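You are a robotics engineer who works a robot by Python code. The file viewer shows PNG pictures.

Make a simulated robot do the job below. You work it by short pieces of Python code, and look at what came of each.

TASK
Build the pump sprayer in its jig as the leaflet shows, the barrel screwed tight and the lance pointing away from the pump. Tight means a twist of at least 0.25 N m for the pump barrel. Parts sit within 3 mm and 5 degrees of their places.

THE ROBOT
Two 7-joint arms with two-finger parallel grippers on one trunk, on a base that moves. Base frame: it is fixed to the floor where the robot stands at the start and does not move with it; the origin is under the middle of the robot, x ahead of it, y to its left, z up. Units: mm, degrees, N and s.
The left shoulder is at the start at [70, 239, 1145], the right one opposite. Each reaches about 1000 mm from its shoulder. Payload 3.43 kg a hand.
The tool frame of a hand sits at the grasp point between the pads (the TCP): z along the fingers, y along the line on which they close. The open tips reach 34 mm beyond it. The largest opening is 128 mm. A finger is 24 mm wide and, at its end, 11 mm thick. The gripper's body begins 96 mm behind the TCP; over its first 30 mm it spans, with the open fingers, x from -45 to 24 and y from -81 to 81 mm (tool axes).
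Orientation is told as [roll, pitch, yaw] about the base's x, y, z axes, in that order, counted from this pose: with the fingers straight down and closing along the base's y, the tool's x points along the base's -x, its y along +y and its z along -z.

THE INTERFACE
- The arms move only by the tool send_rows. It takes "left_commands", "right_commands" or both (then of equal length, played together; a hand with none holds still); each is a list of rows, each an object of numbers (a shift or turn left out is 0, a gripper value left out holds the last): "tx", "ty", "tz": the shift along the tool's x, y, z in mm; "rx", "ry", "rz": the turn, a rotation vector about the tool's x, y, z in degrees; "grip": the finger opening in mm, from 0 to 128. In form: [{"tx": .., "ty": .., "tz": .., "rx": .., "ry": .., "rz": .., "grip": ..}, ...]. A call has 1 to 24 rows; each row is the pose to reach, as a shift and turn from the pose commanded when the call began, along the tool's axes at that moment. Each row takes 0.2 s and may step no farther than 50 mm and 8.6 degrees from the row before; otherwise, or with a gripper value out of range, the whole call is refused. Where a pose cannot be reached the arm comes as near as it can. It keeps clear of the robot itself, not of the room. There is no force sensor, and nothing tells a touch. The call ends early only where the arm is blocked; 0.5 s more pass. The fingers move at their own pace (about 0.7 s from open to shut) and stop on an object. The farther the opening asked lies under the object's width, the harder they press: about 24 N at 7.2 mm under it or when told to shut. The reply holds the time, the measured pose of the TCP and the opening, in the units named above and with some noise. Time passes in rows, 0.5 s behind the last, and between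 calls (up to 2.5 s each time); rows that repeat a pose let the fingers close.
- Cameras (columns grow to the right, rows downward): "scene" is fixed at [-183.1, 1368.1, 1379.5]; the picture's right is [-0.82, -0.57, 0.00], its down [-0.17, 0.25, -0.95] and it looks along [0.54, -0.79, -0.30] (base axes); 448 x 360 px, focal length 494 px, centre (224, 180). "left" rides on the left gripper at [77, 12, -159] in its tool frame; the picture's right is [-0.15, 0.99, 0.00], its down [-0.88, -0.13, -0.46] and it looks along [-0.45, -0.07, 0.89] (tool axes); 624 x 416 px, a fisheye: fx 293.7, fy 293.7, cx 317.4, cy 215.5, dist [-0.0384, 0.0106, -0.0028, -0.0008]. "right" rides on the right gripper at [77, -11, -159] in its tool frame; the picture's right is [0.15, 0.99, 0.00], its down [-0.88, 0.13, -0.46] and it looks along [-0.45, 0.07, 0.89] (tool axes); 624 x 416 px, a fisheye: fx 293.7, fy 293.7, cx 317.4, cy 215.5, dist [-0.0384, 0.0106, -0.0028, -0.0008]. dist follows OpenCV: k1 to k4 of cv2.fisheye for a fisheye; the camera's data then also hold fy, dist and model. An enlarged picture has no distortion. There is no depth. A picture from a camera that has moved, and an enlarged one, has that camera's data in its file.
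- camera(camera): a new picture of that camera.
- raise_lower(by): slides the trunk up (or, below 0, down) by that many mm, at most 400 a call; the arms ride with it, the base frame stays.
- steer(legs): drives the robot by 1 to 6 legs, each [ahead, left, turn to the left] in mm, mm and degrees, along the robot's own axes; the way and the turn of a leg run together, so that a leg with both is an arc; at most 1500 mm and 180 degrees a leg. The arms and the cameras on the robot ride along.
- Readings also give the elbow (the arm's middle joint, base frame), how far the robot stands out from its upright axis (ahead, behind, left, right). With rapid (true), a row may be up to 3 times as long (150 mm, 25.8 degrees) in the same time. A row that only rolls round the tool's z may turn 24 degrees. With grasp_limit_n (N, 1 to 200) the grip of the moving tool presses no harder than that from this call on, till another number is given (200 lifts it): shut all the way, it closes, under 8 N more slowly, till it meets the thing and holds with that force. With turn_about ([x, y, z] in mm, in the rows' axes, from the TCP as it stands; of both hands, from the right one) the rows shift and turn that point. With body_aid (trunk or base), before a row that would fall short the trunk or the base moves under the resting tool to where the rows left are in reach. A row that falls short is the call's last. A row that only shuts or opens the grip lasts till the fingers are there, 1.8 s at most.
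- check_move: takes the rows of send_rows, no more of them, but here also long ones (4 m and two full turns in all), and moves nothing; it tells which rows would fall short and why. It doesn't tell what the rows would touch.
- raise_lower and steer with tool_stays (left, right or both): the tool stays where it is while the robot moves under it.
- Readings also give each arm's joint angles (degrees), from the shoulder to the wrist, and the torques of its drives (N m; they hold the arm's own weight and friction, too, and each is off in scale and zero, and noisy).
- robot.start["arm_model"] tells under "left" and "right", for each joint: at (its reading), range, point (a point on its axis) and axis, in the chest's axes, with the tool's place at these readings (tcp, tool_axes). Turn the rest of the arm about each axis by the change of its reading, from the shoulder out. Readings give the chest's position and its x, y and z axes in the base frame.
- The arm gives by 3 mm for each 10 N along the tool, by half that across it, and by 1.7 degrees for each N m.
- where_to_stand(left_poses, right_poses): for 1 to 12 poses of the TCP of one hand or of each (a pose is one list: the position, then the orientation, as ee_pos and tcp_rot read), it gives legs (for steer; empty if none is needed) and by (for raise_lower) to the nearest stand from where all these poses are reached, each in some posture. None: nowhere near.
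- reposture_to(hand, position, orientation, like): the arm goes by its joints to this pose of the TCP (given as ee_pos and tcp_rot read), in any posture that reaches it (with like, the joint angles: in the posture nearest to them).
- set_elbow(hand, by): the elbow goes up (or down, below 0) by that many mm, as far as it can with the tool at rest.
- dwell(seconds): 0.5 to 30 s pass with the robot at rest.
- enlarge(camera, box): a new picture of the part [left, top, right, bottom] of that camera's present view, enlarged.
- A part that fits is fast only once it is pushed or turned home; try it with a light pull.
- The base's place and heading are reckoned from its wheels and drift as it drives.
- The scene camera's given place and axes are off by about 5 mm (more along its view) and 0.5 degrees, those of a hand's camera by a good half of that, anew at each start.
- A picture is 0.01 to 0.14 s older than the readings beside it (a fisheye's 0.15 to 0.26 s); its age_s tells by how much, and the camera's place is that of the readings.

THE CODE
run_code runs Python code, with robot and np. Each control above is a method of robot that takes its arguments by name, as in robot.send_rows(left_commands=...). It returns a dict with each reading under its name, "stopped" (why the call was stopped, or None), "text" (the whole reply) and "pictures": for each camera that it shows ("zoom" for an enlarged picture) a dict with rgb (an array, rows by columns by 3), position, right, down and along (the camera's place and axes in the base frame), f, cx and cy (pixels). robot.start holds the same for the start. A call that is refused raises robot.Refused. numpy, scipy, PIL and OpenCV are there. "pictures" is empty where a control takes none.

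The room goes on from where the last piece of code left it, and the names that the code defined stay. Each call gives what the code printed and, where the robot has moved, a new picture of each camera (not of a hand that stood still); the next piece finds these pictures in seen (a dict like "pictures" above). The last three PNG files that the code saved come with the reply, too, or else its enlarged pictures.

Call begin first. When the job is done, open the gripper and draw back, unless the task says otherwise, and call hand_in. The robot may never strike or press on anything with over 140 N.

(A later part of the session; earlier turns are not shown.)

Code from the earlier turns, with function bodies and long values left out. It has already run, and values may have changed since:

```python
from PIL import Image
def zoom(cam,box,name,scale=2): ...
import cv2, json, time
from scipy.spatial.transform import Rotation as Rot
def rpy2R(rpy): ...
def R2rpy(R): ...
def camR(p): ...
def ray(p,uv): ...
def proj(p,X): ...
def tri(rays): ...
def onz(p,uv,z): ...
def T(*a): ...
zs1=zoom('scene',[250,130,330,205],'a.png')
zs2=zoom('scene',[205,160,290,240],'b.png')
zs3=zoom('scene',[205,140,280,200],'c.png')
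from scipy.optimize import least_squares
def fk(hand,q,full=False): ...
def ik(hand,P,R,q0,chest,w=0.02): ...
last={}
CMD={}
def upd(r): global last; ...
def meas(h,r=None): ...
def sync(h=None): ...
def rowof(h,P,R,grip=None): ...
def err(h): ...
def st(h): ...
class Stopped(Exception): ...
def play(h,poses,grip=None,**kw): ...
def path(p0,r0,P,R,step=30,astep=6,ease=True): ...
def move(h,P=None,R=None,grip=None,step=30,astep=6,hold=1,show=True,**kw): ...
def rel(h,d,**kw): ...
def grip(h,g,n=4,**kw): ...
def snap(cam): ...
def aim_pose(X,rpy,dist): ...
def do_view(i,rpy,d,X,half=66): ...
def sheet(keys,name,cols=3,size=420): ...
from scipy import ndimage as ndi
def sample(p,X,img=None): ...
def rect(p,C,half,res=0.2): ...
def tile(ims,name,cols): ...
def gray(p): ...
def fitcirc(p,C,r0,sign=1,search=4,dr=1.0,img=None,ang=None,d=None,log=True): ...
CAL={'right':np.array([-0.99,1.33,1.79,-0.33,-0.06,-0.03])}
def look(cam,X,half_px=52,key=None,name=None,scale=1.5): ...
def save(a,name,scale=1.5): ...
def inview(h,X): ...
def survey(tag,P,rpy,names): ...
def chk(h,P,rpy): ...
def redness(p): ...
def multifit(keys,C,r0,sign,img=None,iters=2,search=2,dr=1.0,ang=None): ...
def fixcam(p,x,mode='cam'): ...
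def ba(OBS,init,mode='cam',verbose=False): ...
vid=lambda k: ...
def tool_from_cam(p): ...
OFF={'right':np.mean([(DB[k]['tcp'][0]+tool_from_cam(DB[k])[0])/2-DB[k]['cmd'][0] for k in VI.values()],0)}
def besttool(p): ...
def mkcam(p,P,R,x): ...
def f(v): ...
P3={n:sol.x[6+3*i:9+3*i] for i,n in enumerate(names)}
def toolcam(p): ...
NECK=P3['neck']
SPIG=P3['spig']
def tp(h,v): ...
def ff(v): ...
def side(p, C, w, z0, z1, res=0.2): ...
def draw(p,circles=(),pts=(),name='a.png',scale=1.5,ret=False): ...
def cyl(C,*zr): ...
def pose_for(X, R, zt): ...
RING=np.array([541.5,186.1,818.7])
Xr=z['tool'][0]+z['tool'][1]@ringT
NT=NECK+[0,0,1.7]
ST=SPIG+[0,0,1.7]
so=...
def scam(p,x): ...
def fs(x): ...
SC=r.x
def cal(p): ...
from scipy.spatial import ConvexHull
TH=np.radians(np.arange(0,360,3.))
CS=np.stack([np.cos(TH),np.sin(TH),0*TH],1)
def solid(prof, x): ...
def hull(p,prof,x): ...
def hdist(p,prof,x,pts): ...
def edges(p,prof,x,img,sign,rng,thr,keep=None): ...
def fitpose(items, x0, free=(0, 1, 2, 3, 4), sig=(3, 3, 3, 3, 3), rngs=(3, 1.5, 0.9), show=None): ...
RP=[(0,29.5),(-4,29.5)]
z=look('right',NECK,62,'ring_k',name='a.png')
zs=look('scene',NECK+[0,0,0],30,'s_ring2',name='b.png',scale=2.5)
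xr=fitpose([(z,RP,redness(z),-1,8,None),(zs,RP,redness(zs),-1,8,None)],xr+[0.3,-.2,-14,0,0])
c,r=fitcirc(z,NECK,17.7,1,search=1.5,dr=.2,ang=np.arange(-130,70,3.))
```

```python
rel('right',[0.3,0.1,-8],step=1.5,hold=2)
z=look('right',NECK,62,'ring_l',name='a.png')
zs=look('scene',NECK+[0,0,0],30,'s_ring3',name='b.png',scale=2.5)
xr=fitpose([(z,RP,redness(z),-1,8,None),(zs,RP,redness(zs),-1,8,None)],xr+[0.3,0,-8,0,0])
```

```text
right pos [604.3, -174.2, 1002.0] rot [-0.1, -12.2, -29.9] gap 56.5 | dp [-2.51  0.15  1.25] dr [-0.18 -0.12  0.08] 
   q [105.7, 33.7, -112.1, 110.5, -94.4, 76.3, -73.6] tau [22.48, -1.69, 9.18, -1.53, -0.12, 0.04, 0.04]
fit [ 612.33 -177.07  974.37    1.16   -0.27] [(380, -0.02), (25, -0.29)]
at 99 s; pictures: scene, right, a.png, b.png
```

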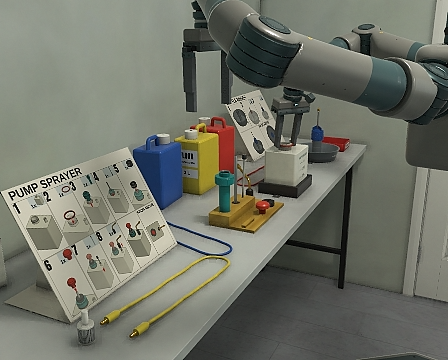

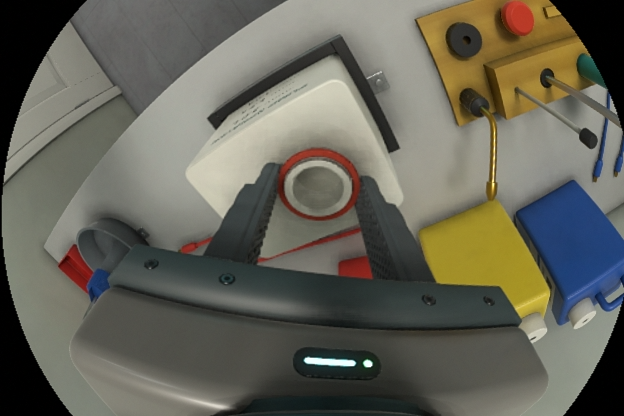

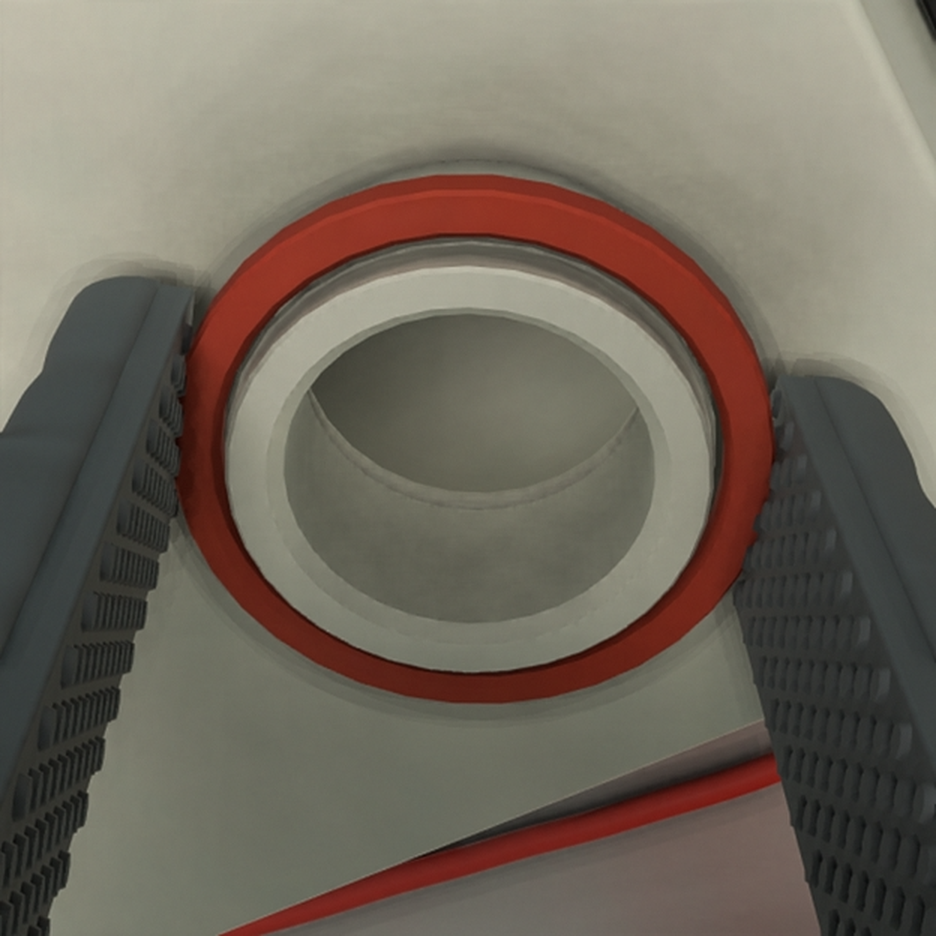

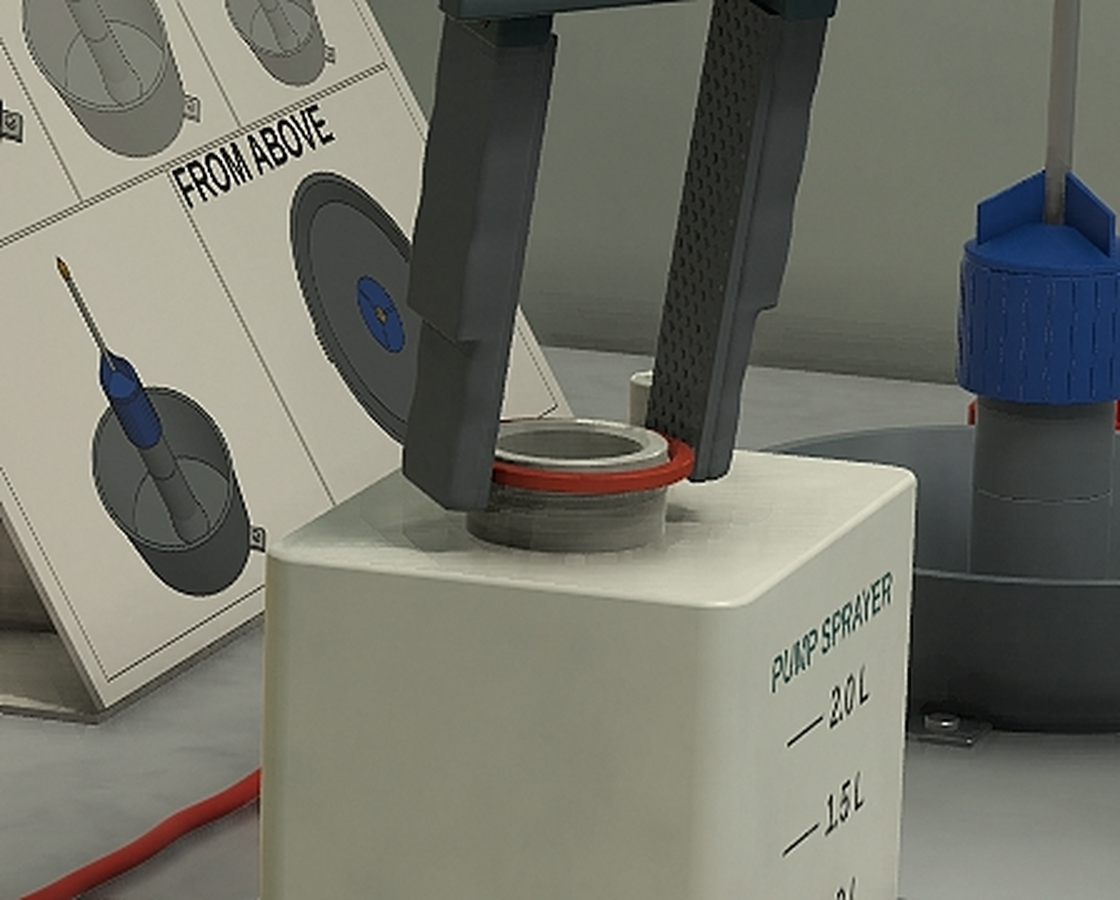

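```python
rel('right',[0,0,-9],step=1.5,hold=2)
zs=look('scene',NECK+[0,0,0],30,'s_ring4',name='c.png',scale=2)
grip('right',68,6)
rel('right',[0,0,40],step=10,hold=2)
z=look('right',NECK+[0,0,-10],55,'ring_m',name='a.png')
zs=look('scene',NECK+[0,0,0],30,'s_ring5',name='b.png',scale=2.5)
```

```text
right pos [605.5, -176.2, 993.4] rot [-0.1, -12.2, -29.9] gap 56.5 | dp [-1.31 -1.85  1.65] dr [-0.18 -0.12  0.08] 
   q [104.8, 33.7, -112.4, 110.5, -95.4, 75.8, -73.3] tau [22.64, -1.82, 9.33, -1.95, -0.1, 0.07, 0.04]
right pos [605.8, -175.8, 993.6] rot [-0.1, -12.2, -29.9] gap 67.6 | dp [-1.01 -1.45  1.85] dr [-0.18 -0.12  0.08] 
   q [104.8, 33.6, -112.4, 110.3, -95.3, 75.9, -73.3] tau [22.96, -2.37, 9.23, -1.66, -0.05, 0.07, 0.02]
right pos [605.2, -175.4, 1032.3] rot [-0.1, -12.2, -29.9] gap 67.6 | dp [-1.61 -1.05  0.55] dr [-0.18 -0.12  0.08] 
   q [108.2, 33.9, -111.0, 110.3, -91.4, 78.0, -74.9] tau [22.84, -3.01, 9.47, -2.58, -0.08, 0.1, 0.0]
at 105 s; pictures: scene, right, c.png, a.png, b.png
```

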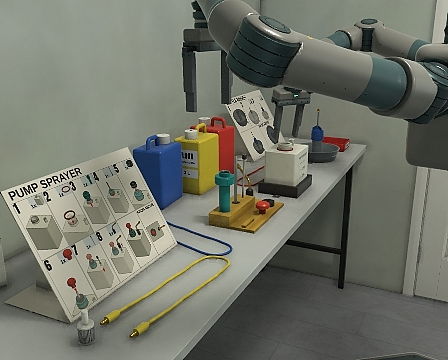

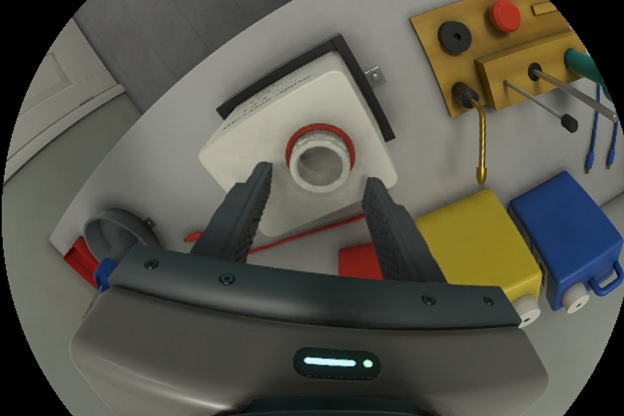

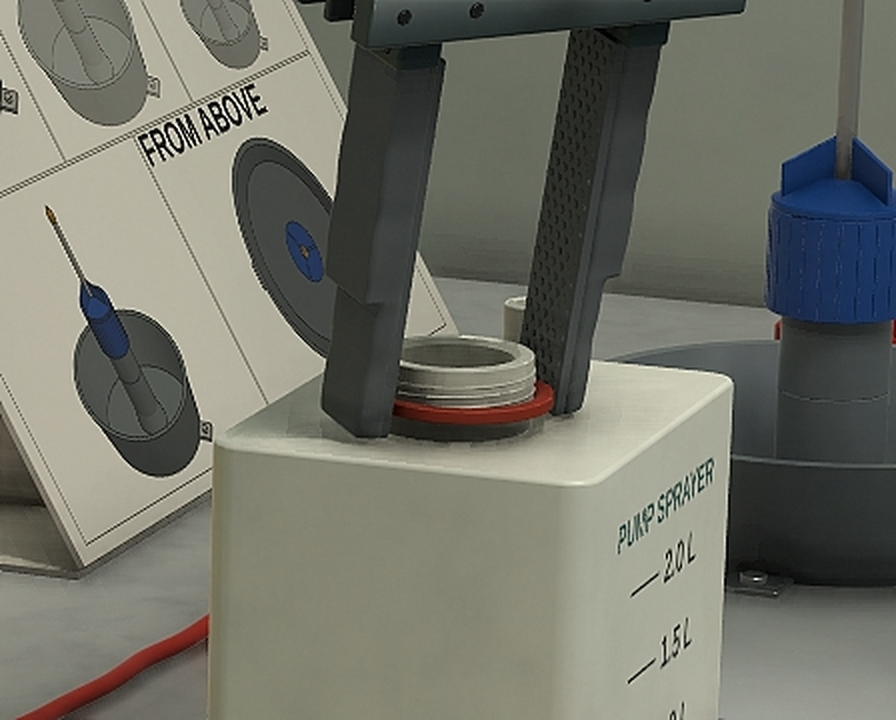

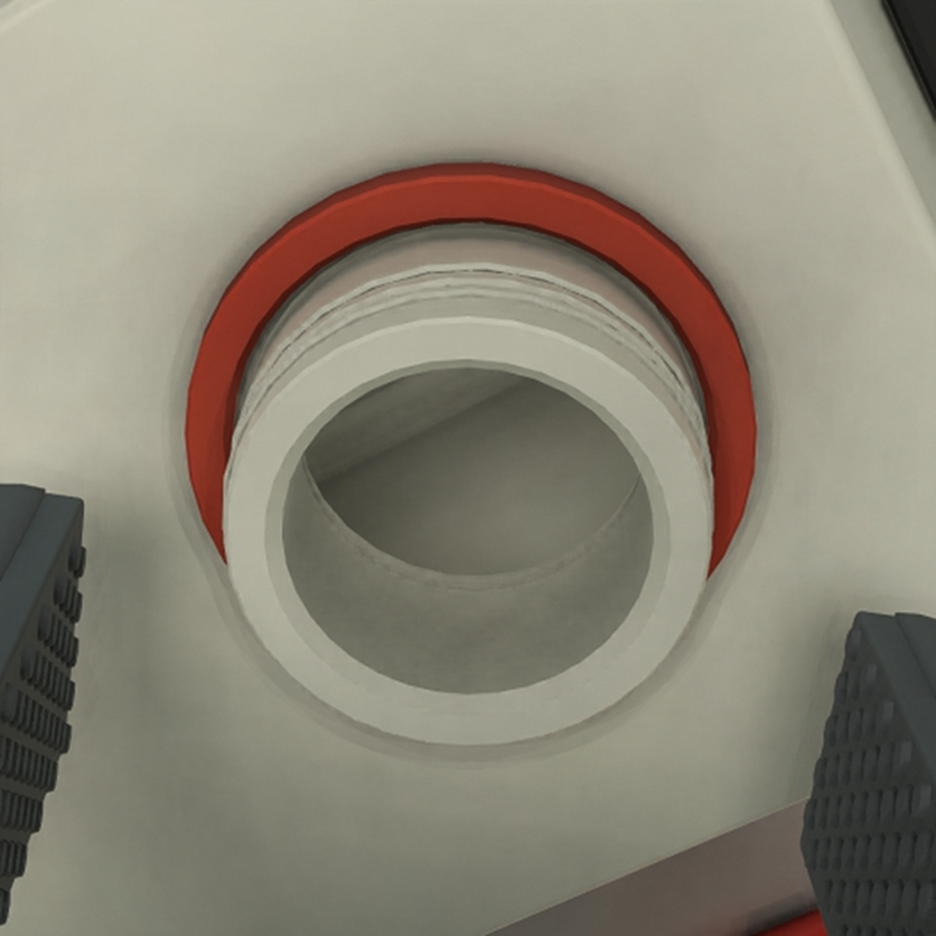

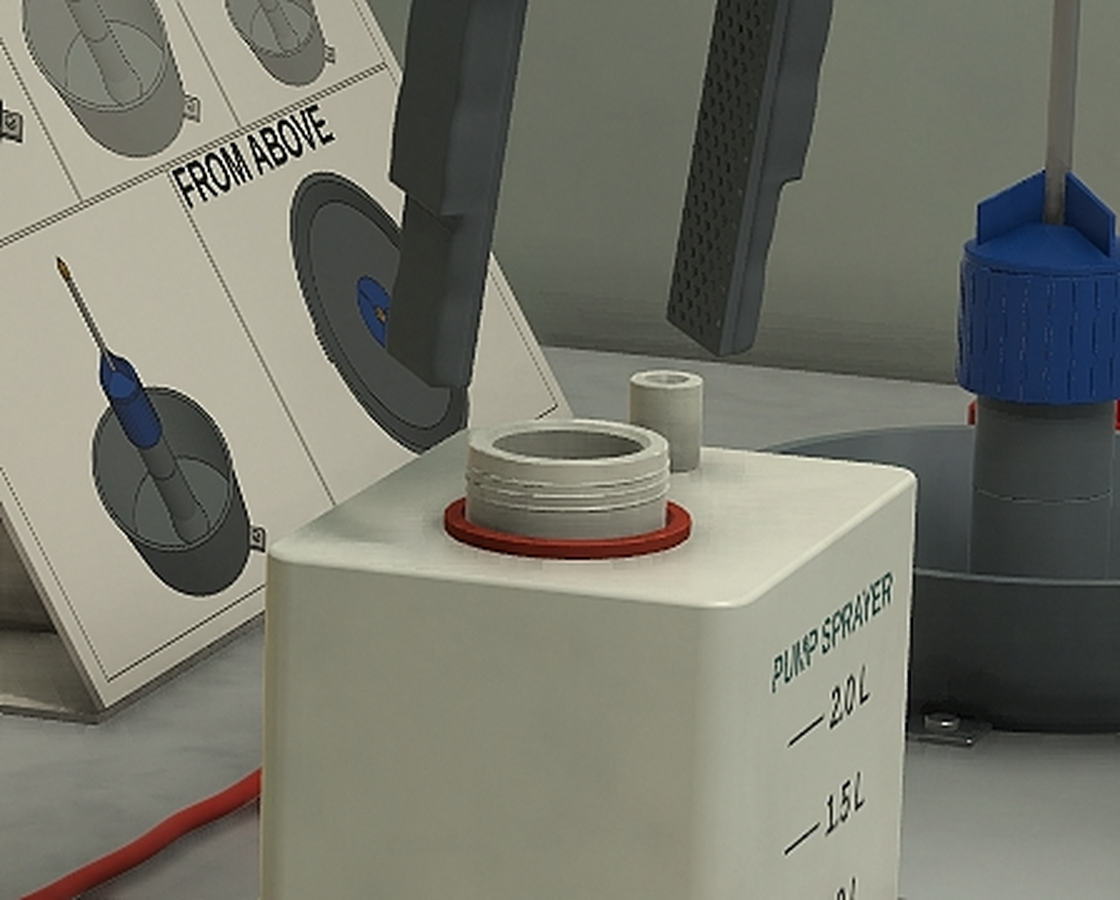

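```python
def tealness(p):
    a=p['rgb'].astype(float)+3; return 255*(a[...,1]+a[...,2]-2*a[...,0]).clip(0)/(a.sum(2))
Rb=rpy2R([0,0,27])
BAR=P3['barrel'].copy()
rel('right',[0,0,50],show=False,grip=80)
move('right',pose_for([BAR[0],BAR[1],1060],Rb,34.5),Rb,show=False)
move('right',pose_for([BAR[0],BAR[1],975],Rb,34.5),Rb,step=20,hold=3)
z=look('right',BAR+[0,0,-30],75,'bar_1')
zs=look('scene',BAR+[0,0,-50],32,'s_bar1')
CP=[(-11.8,29.3),(-34.3,29.3)]
TP=[(-50,16.8),(-123,16.8)]
xb=fitpose([(z,CP,tealness(z),-1,4,None),(zs,CP,tealness(zs),-1,4,lambda E,N:abs(N[:,0])>.9),(zs,TP,tealness(zs),-1,4,lambda E,N:abs(N[:,0])>.9),(z,TP,tealness(z),-1,4,lambda E,N:abs(N[:,0])>.9)],np.r_[BAR,0,0],free=(0,1,3,4),show=['a.png','b.png'])
c,r=fitcirc(z,BAR,13.2,1,search=1.5,dr=.2); print(c,r)
```

```text
right pos [615.8, 196.6, 1010.1] rot [-0.3, 0.1, 26.7] gap 80.4 | dp [-1.69 -0.13  0.6 ] dr [-0.31 -0.05 -0.3 ] 
   q [96.8, -12.6, -100.6, 60.9, -78.5, 82.8, -134.6] tau [25.45, 1.53, 8.05, -2.05, 0.1, -0.06, 0.04]
fit [617.14 198.87 961.81  -1.79  -1.01] [(232, -0.14), (23, -0.0), (82, -0.39), (14, -0.23)]
[617.22 198.18 961.81] 13.295126879386327
at 112 s; pictures: scene, right, a.png, b.png
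```

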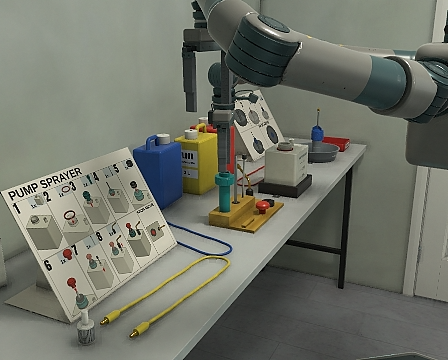

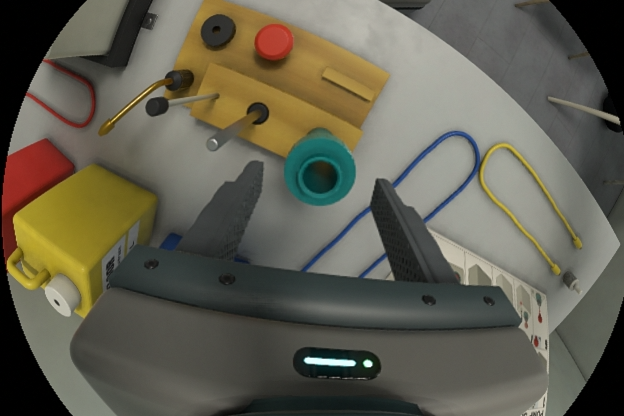

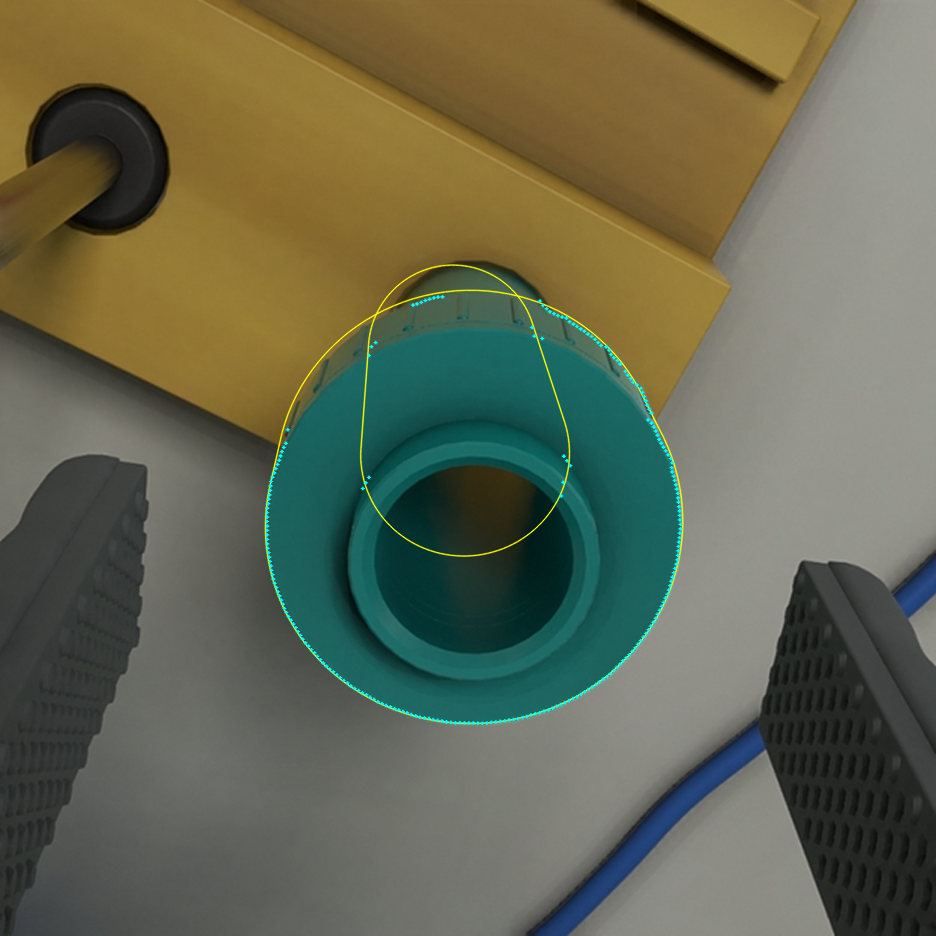

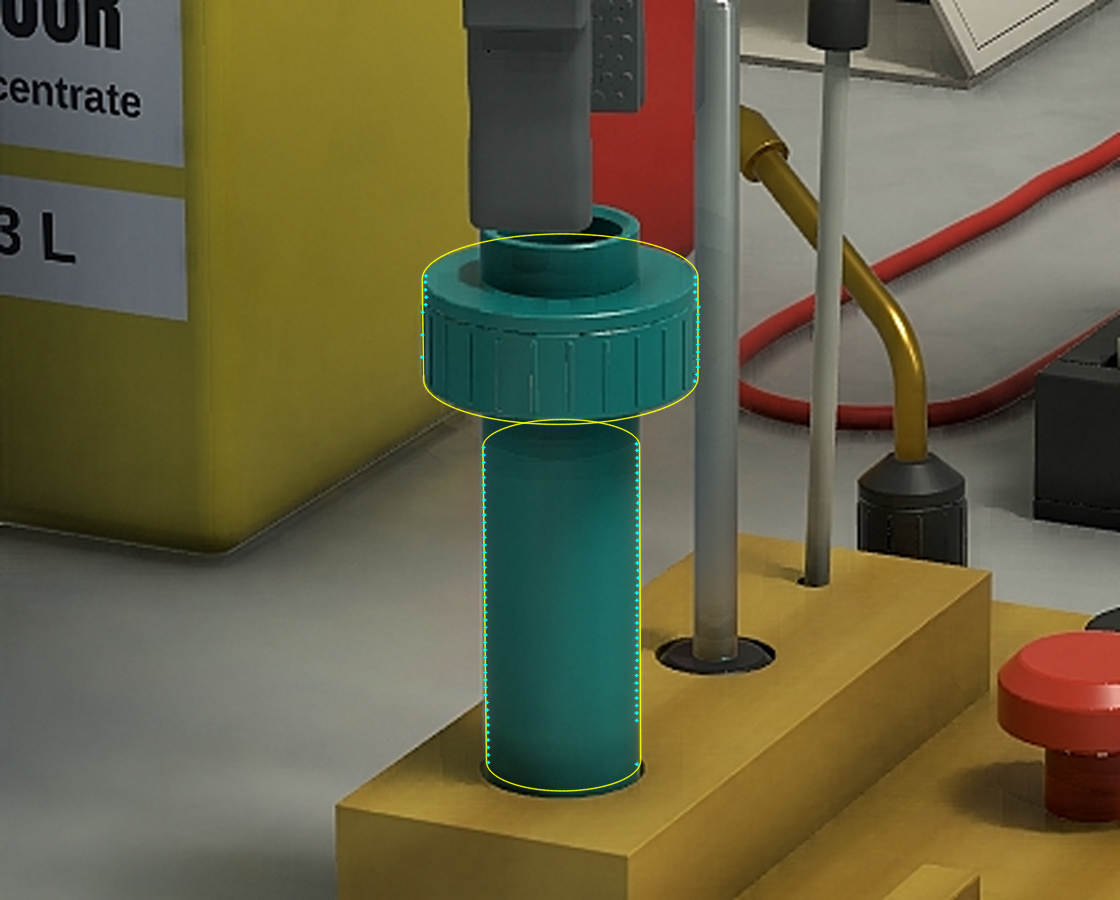

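```python
BAR=np.array([617.4,198.0,961.8])
Pb=pose_for([BAR[0],BAR[1],930.5],Rb,34.5)
move('right',Pb,Rb,grip=72,step=12,hold=2)
grip('right',0,10,grasp_limit_n=200)
zs=look('scene',BAR+[0,0,-50],32,'s_bar2',name='c.png',scale=2)
rel('right',[0,0,12],step=3,hold=1)
rel('right',[0,0,40],step=6,hold=2)
z=look('right',BAR+[0,0,10],75,'bar_2',name='a.png')
zs=look('scene',BAR+[0,0,-30],36,'s_bar3',name='b.png',scale=2.5)
```

```text
right pos [616.3, 195.6, 966.8] rot [-0.2, -0.1, 26.7] gap 71.6 | dp [-0.57 -1.68  1.8 ] dr [-0.13 -0.18 -0.3 ] 
   q [93.3, -12.8, -102.7, 60.9, -80.9, 79.8, -134.1] tau [25.36, 0.58, 7.93, -1.65, 0.07, -0.07, 0.08]
right pos [616.5, 195.9, 966.9] rot [0.0, 0.2, 26.7] gap 56.5 | dp [-0.37 -1.38  1.9 ] dr [-0.09  0.18 -0.3 ] 
   q [93.2, -12.9, -102.6, 60.5, -80.7, 80.0, -134.5] tau [24.97, -0.21, 7.94, -1.55, 0.28, -0.09, 0.04]
right pos [616.7, 195.7, 978.7] rot [0.1, 0.3, 26.7] gap 56.5 | dp [-0.17 -1.58  1.7 ] dr [-0.05  0.31 -0.3 ] 
   q [94.1, -12.5, -101.9, 61.0, -80.2, 80.6, -134.4] tau [25.74, 0.31, 8.61, -2.22, 0.28, 0.16, -0.07]
right pos [616.4, 196.3, 1017.7] rot [0.1, 0.3, 26.7] gap 56.5 | dp [-0.47 -0.98  0.7 ] dr [-0.05  0.31 -0.3 ] 
   q [97.1, -12.4, -99.7, 61.1, -78.3, 83.5, -134.5] tau [26.36, 1.48, 8.59, -1.8, 0.15, 0.06, 0.03]
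at 120 s; pictures: scene, right, c.png, a.png, b.png
```

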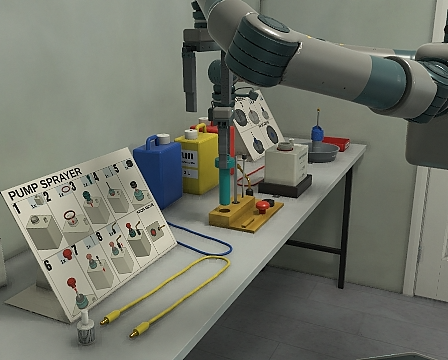

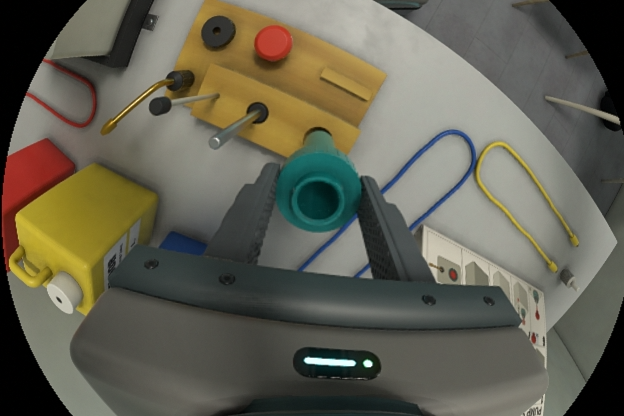

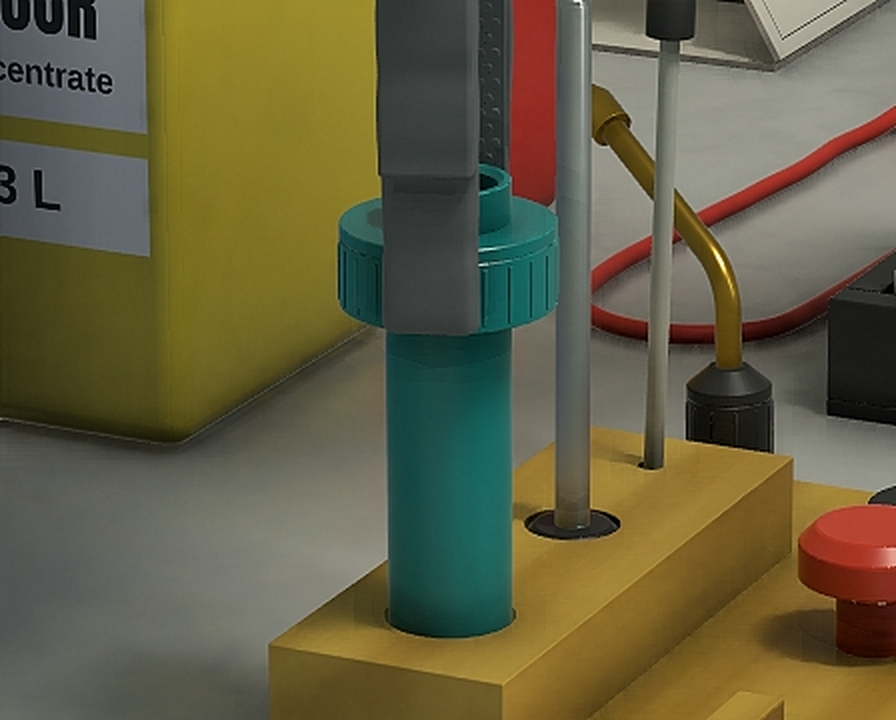

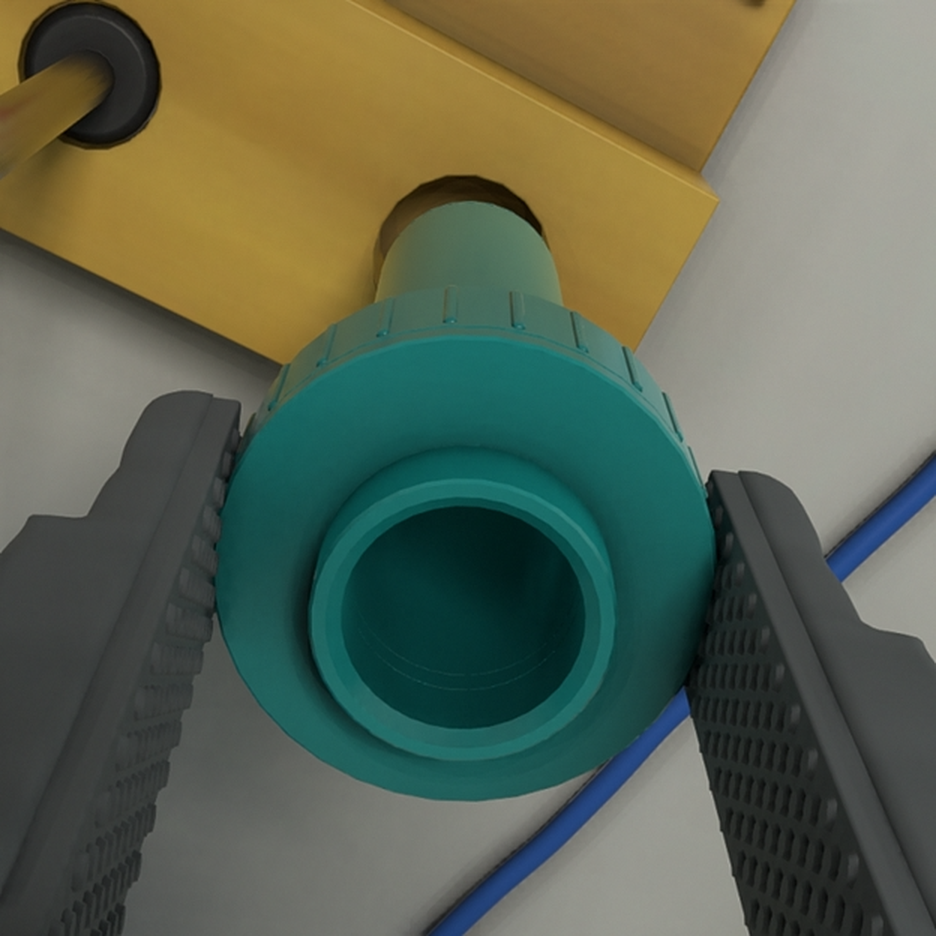

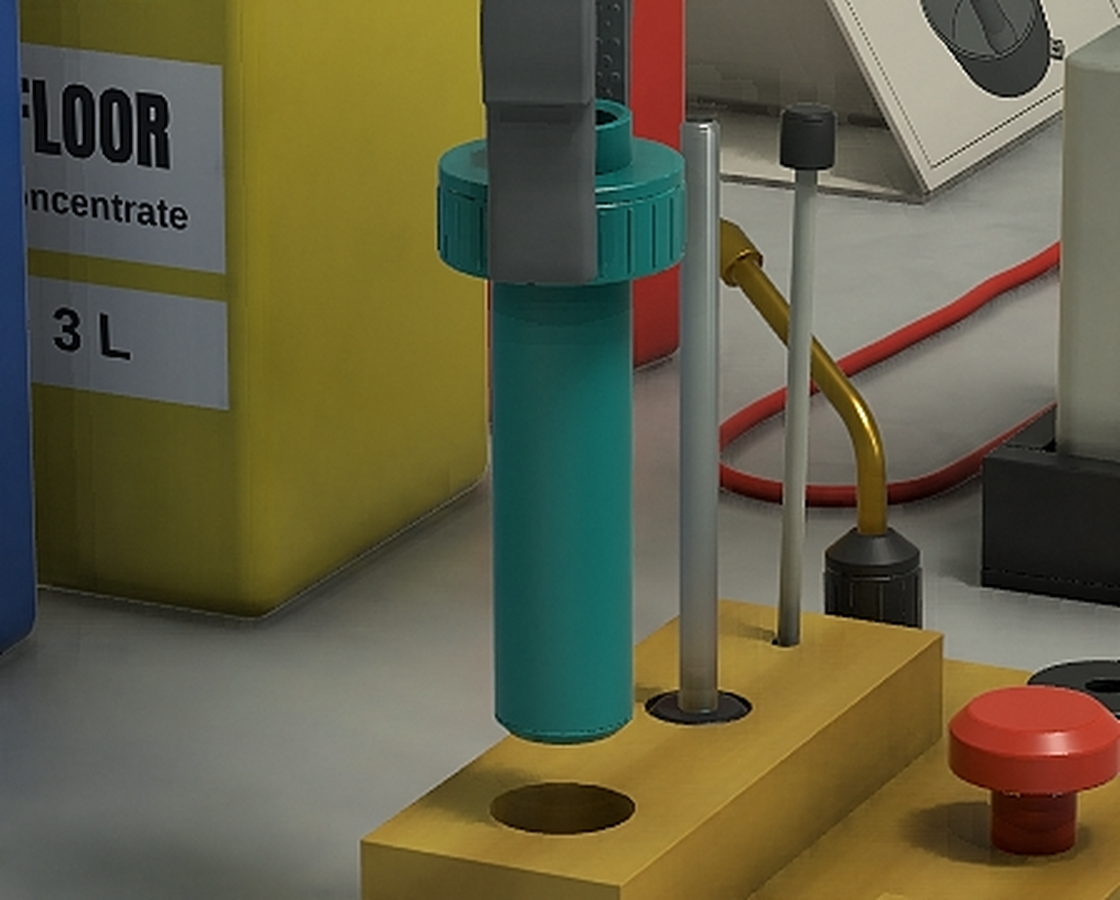

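```python
barT=Rb.T@(BAR-Pb)
move('right',[590,198,1185],show=False)
move('right',[590,-177,1185],show=False)
Xb=np.array([NECK[0],NECK[1],NT[2]+10+153.3])
move('right',Xb-Rb@barT,step=12,hold=3)
z=look('right',NT+[0,0,40],60,'bar_3')
zs=look('scene',NT+[0,0,70],34,'s_bar4')
TP=[(-60,16.6),(-151.5,16.6),(-153.3,15)]
def notcollar(z,x):
    return lambda E,N: hdist(z,CP,x,E)>4
x0=np.r_[Xb,0,0]
CP=[(-11.8,29.2),(-34.0,29.2)]
xb=fitpose([(z,CP,tealness(z),-1,4,lambda E,N:N[:,1]>.5),(zs,CP,tealness(zs),-1,4,lambda E,N:abs(N[:,0])>.9),(zs,TP,tealness(zs),-1,4,lambda E,N:N[:,1]>-.2),(z,TP,tealness(z),-1,4,notcollar(z,x0))],x0,show=['a.png','b.png'])
print('bottom',solid([(-153.3,0)],xb)[0])
c,r=fitcirc(z,NECK,17.7,1,search=1.5,dr=.2,ang=np.arange(140,280,3.)); print('neck in wrist',c,r)
```

```text
right pos [610.8, -179.7, 1145.5] rot [-0.2, -0.2, 26.7] gap 56.5 | dp [-1.34 -1.46  1.7 ] dr [-0.09 -0.27 -0.3 ] 
   q [108.7, 35.6, -95.2, 97.8, -74.6, 93.5, -144.7] tau [23.27, -3.63, 9.91, -2.63, 0.1, 0.07, -0.05]
fit [ 611.43 -178.93 1142.85    0.59   -0.08] [(29, 0.05), (22, -0.24), (102, -0.17), (83, -0.06)]
bottom [ 611.66 -177.35  989.55]
neck in wrist [ 611.34 -178.28  975.6 ] 18.03740822238879
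at 128 s; pictures: scene, right, a.png, b.png
```

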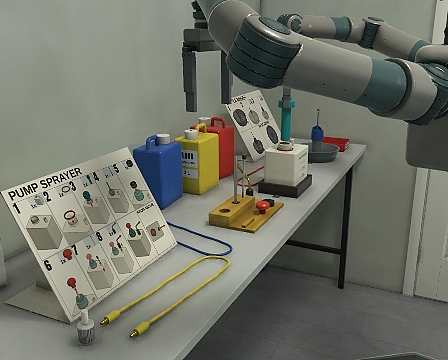

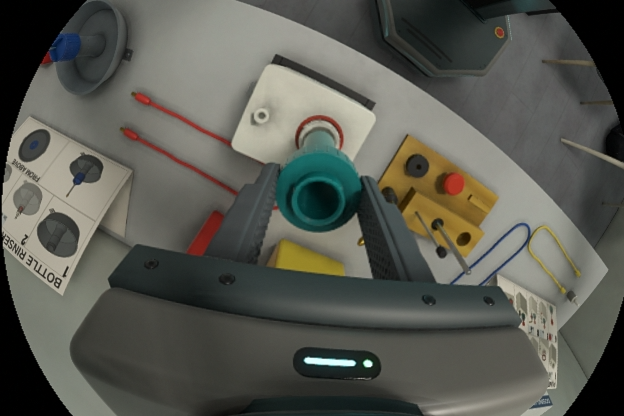

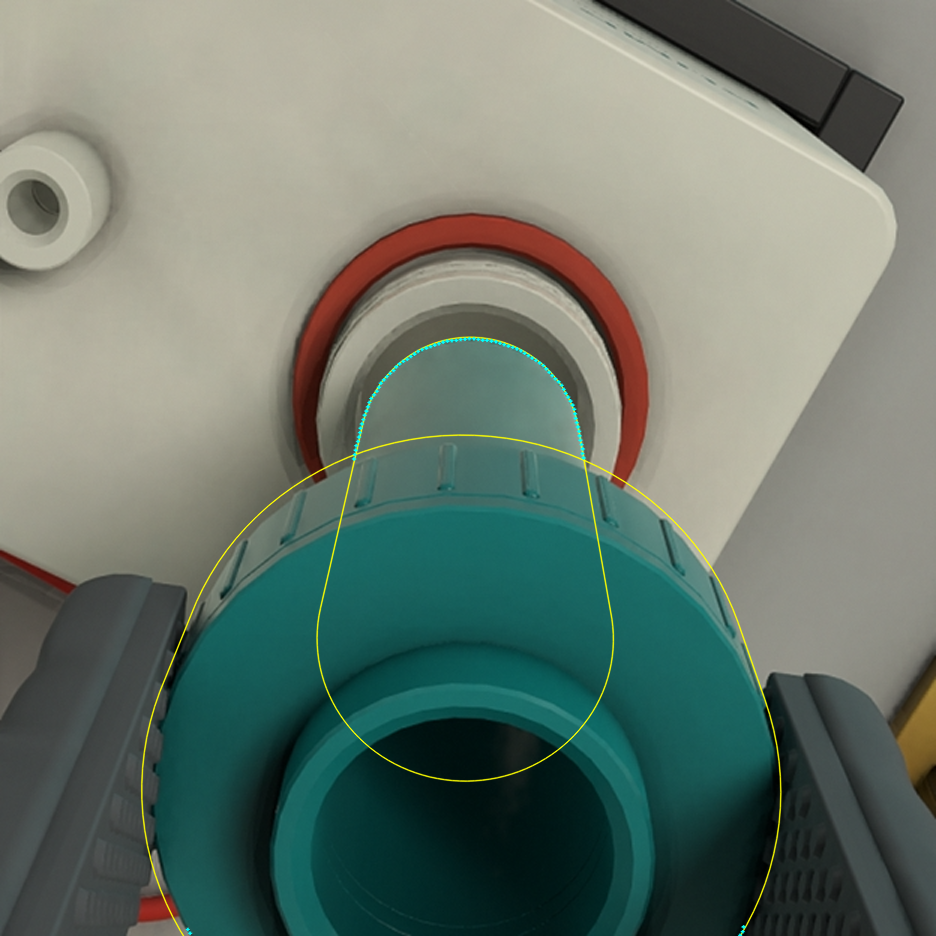

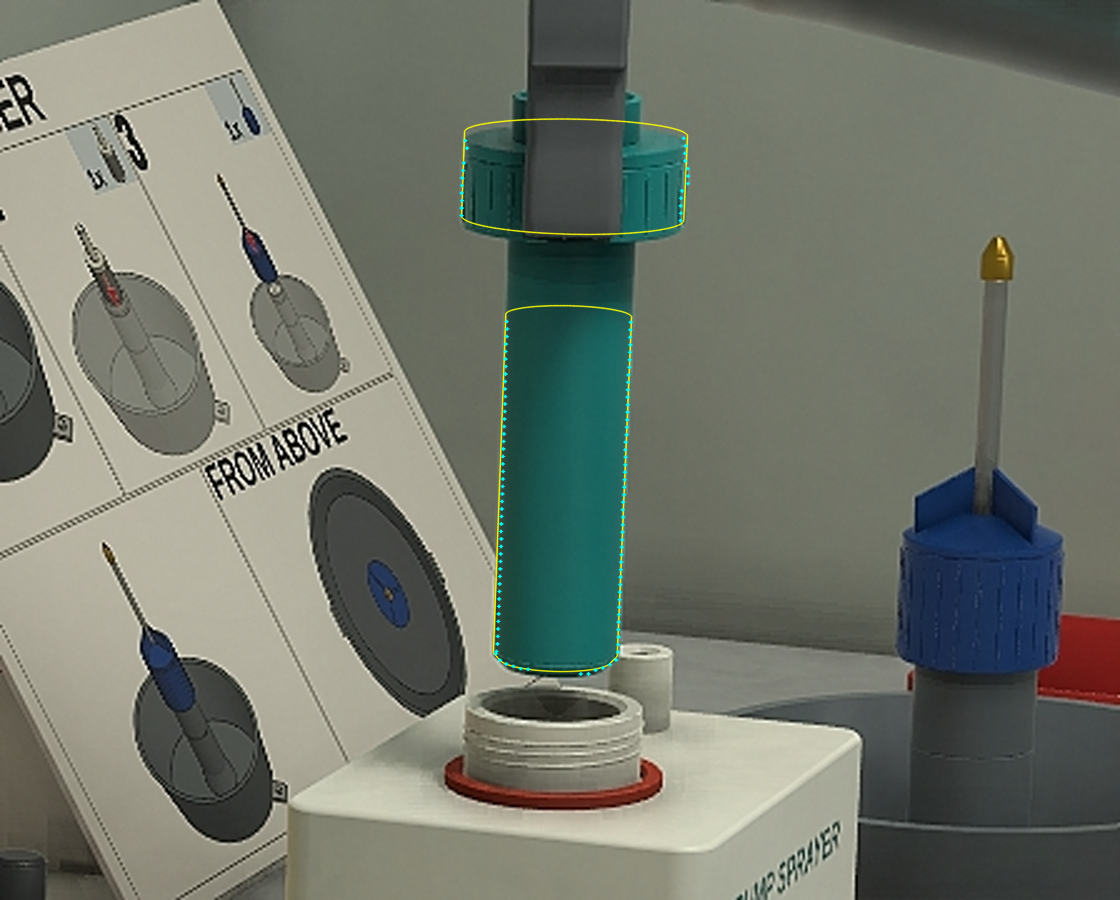

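```python
def give(h='right'):
    dp,dr=err(h); return dp-OFF[h],dr
def line(h='right'):
    dp,dr=give(h); print('cmd',CMD[h][0].round(1),'yaw %.1f'%R2rpy(CMD[h][1])[2],'give',dp.round(1),dr.round(2),'gap',last[h+'_finger_gap'],'q7',last[h+'_joint angles'][6],'tau',last[h+'_joint torques'])
    return dp,dr
def descend(total,stp,lim=2.5,row=2.0,h='right'):
    done=0
    while done<total-1e-6:
        d=min(stp,total-done); rel(h,[0,0,-d],step=row,hold=1,show=False); done+=d
        dp,dr=line(h)
        if dp[2]>lim: print('contact'); return False
    return True
rel('right',[0.3,-0.3,-6],step=3,show=False)
if descend(18,6): descend(98,14,row=5)
z=look('right',NT+[0,0,10],70,'bar_4',name='a.png')
zs=look('scene',NT+[0,0,10],30,'s_bar5',name='b.png',scale=2.5)
```

```text
cmd [ 612.4 -178.5 1131.8] yaw 27.0 give [ 0.3 -0.3  0.2] [-0.18 -0.31 -0.3 ] gap 56.5 q7 -144.4 tau [23.18, -2.22, 9.72, -2.24, 0.06, -0.05, 0.06]
cmd [ 612.4 -178.5 1125.8] yaw 27.0 give [ 1.2 -1.2  0.9] [-0.09 -0.27 -0.3 ] gap 56.5 q7 -144.3 tau [22.95, -2.84, 9.85, -2.58, 0.04, -0.07, -0.02]
cmd [ 612.4 -178.5 1119.8] yaw 27.0 give [-1.   1.1 -0.6] [-0.09 -0.27 -0.3 ] gap 56.5 q7 -144.1 tau [23.29, -3.3, 9.96, -2.25, 0.06, -0.05, 0.03]
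cmd [ 612.4 -178.5 1105.8] yaw 27.0 give [ 0.4 -0.5 -0. ] [-0.18 -0.31 -0.3 ] gap 56.5 q7 -143.9 tau [23.19, -2.8, 9.74, -2.17, 0.0, -0.09, 0.02]
cmd [ 612.4 -178.5 1091.8] yaw 27.0 give [ 0.4  0.5 -1.4] [-0.09 -0.27 -0.3 ] gap 56.5 q7 -143.5 tau [23.41, -2.67, 10.0, -2.25, 0.03, -0.06, -0.01]
cmd [ 612.4 -178.5 1077.8] yaw 27.0 give [1.2 0.6 1.2] [-0.18 -0.31 -0.2 ] gap 56.5 q7 -143.2 tau [23.24, -1.99, 9.75, -2.12, 0.0, -0.07, 0.11]
cmd [ 612.4 -178.5 1063.8] yaw 27.0 give [-0.5 -1.3  1.7] [-0.09 -0.27 -0.2 ] gap 56.5 q7 -143.1 tau [23.16, -1.9, 9.84, -1.87, 0.03, -0.11, 0.03]
cmd [ 612.4 -178.5 1049.8] yaw 27.0 give [0.4 0.6 0.5] [ 0.   -0.22 -0.2 ] gap 56.5 q7 -142.9 tau [23.4, -1.41, 9.8, -1.27, 0.01, -0.08, 0.08]
cmd [ 612.4 -178.5 1035.8] yaw 27.0 give [ 0.4 -0.4  1.6] [ 0.   -0.22 -0.2 ] gap 56.5 q7 -142.6 tau [23.62, -2.31, 9.93, -1.41, 0.03, -0.07, 0.1]
cmd [ 612.4 -178.5 1021.8] yaw 27.0 give [-1.2  1.1  1.7] [ 0.   -0.22 -0.2 ] gap 56.5 q7 -142.3 tau [23.23, -2.37, 9.98, -1.61, 0.04, -0.11, -0.01]
at 142 s; pictures: scene, right, a.png, b.png
```

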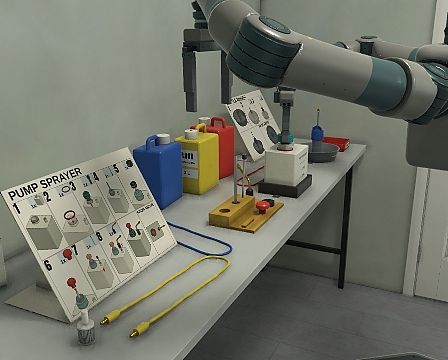

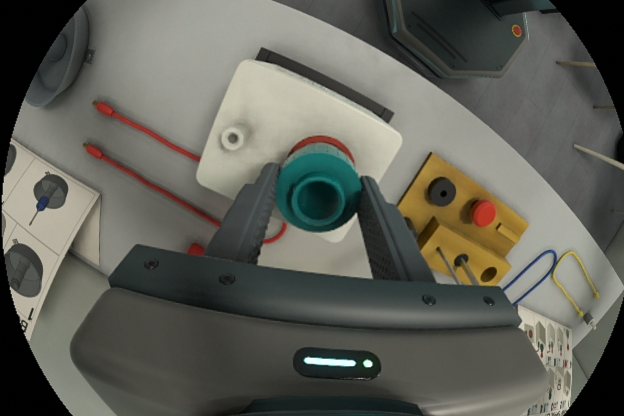

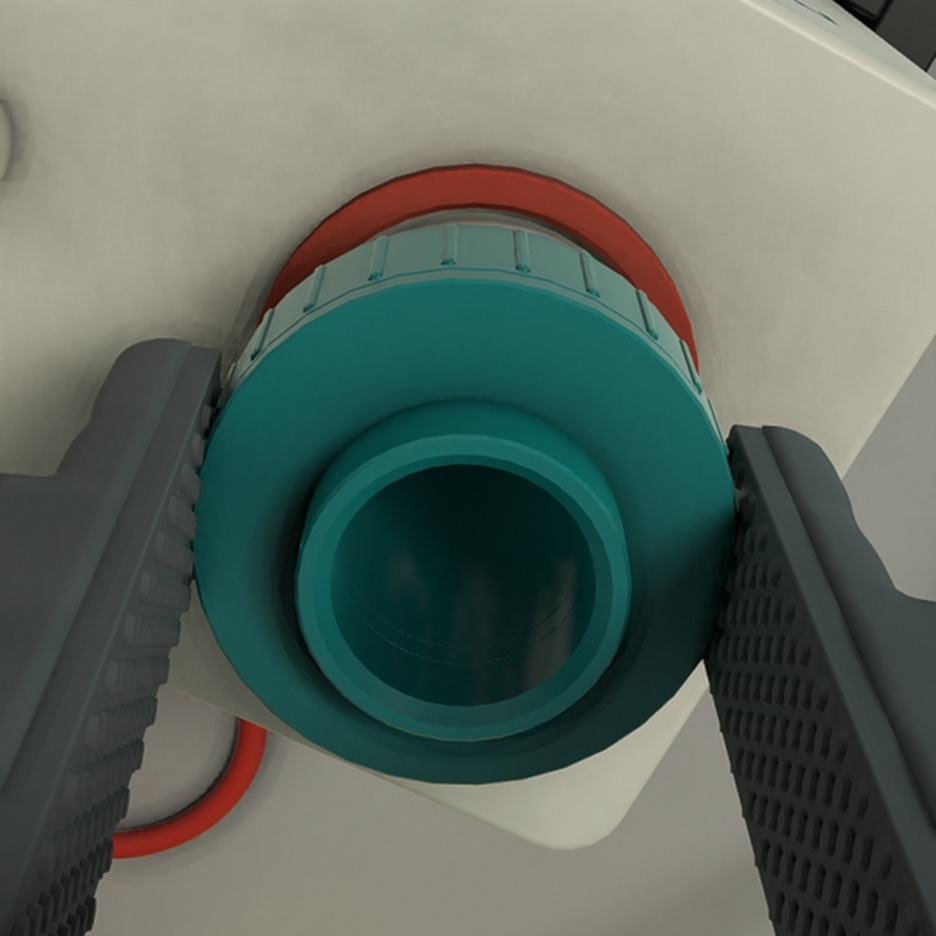

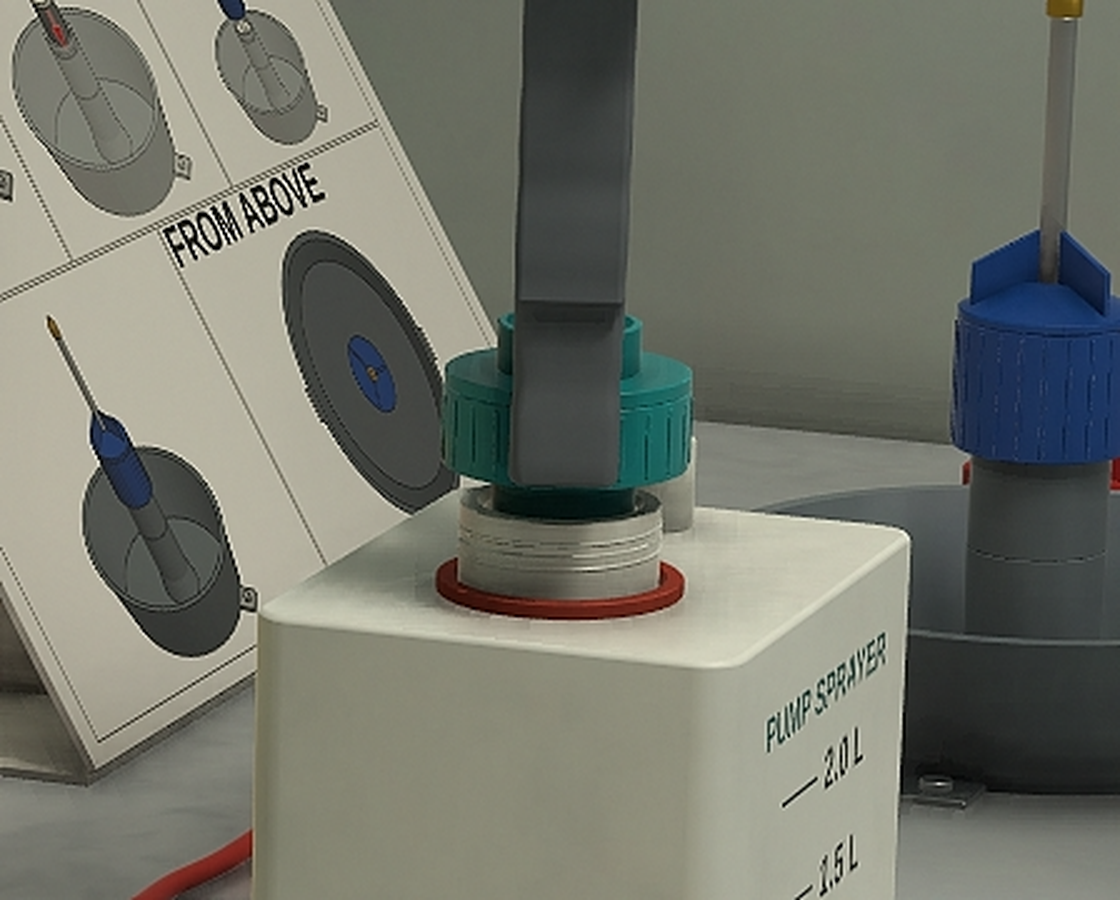

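```python
rel('right',[0.4,1.0,0],show=False)
descend(26,2,lim=2.2,row=1)
z=look('right',NT+[0,0,10],70,'bar_5',name='a.png')
zs=look('scene',NT+[0,0,10],30,'s_bar6',name='b.png',scale=2.5)
```

```text
cmd [ 612.8 -177.5 1019.8] yaw 27.0 give [0.3 0.4 0.7] [ 0.   -0.22 -0.2 ] gap 56.5 q7 -142.4 tau [23.41, -1.27, 9.8, -0.81, 0.03, -0.08, 0.11]
cmd [ 612.8 -177.5 1017.8] yaw 27.0 give [ 0.9 -0.5  1.1] [ 0.   -0.22 -0.2 ] gap 56.5 q7 -142.3 tau [23.62, -1.64, 9.6, -0.86, 0.07, -0.06, 0.12]
cmd [ 612.8 -177.5 1015.8] yaw 27.0 give [0.7 0.2 0.1] [ 0.   -0.22 -0.2 ] gap 56.5 q7 -142.3 tau [23.49, -1.82, 9.87, -0.88, -0.02, -0.07, 0.09]
cmd [ 612.8 -177.5 1013.8] yaw 27.0 give [ 1.1 -0.3  0.4] [ 0.   -0.22 -0.2 ] gap 56.5 q7 -142.2 tau [23.53, -1.99, 9.73, -1.07, 0.02, -0.1, 0.06]
cmd [ 612.8 -177.5 1011.8] yaw 27.0 give [1.4 0.3 1. ] [ 0.   -0.22 -0.2 ] gap 56.5 q7 -142.2 tau [23.5, -1.87, 10.08, -1.25, -0.02, -0.06, 0.08]
cmd [ 612.8 -177.5 1009.8] yaw 27.0 give [ 0.8 -0.9 -0. ] [-0.09 -0.27 -0.3 ] gap 56.5 q7 -142.3 tau [23.69, -2.25, 10.23, -1.26, 0.09, 0.07, 0.1]
cmd [ 612.8 -177.5 1007.8] yaw 27.0 give [0.5 0.  0.5] [-0.09 -0.27 -0.2 ] gap 56.5 q7 -142.2 tau [23.62, -0.98, 10.08, -0.89, -0.02, -0.07, 0.04]
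cmd [ 612.8 -177.5 1005.8] yaw 27.0 give [1.5 0.4 0.2] [-0.18 -0.31 -0.2 ] gap 56.5 q7 -142.2 tau [23.64, -1.44, 9.82, -0.72, -0.01, -0.05, 0.09]
cmd [ 612.8 -177.5 1003.8] yaw 27.0 give [ 1.1 -0.5  1.6] [-0.31 -0.27 -0.3 ] gap 56.5 q7 -142.1 tau [22.4, -1.8, 9.65, -1.72, 0.2, -0.12, -0.02]
cmd [ 612.8 -177.5 1001.8] yaw 27.0 give [ 1.2 -0.1  3.4] [-0.4  -0.32 -0.3 ] gap 56.5 q7 -142.0 tau [20.55, -0.59, 7.49, -0.8, 0.07, 0.01, 0.0]
contact
at 151 s; pictures: scene, right, a.png, b.png
```

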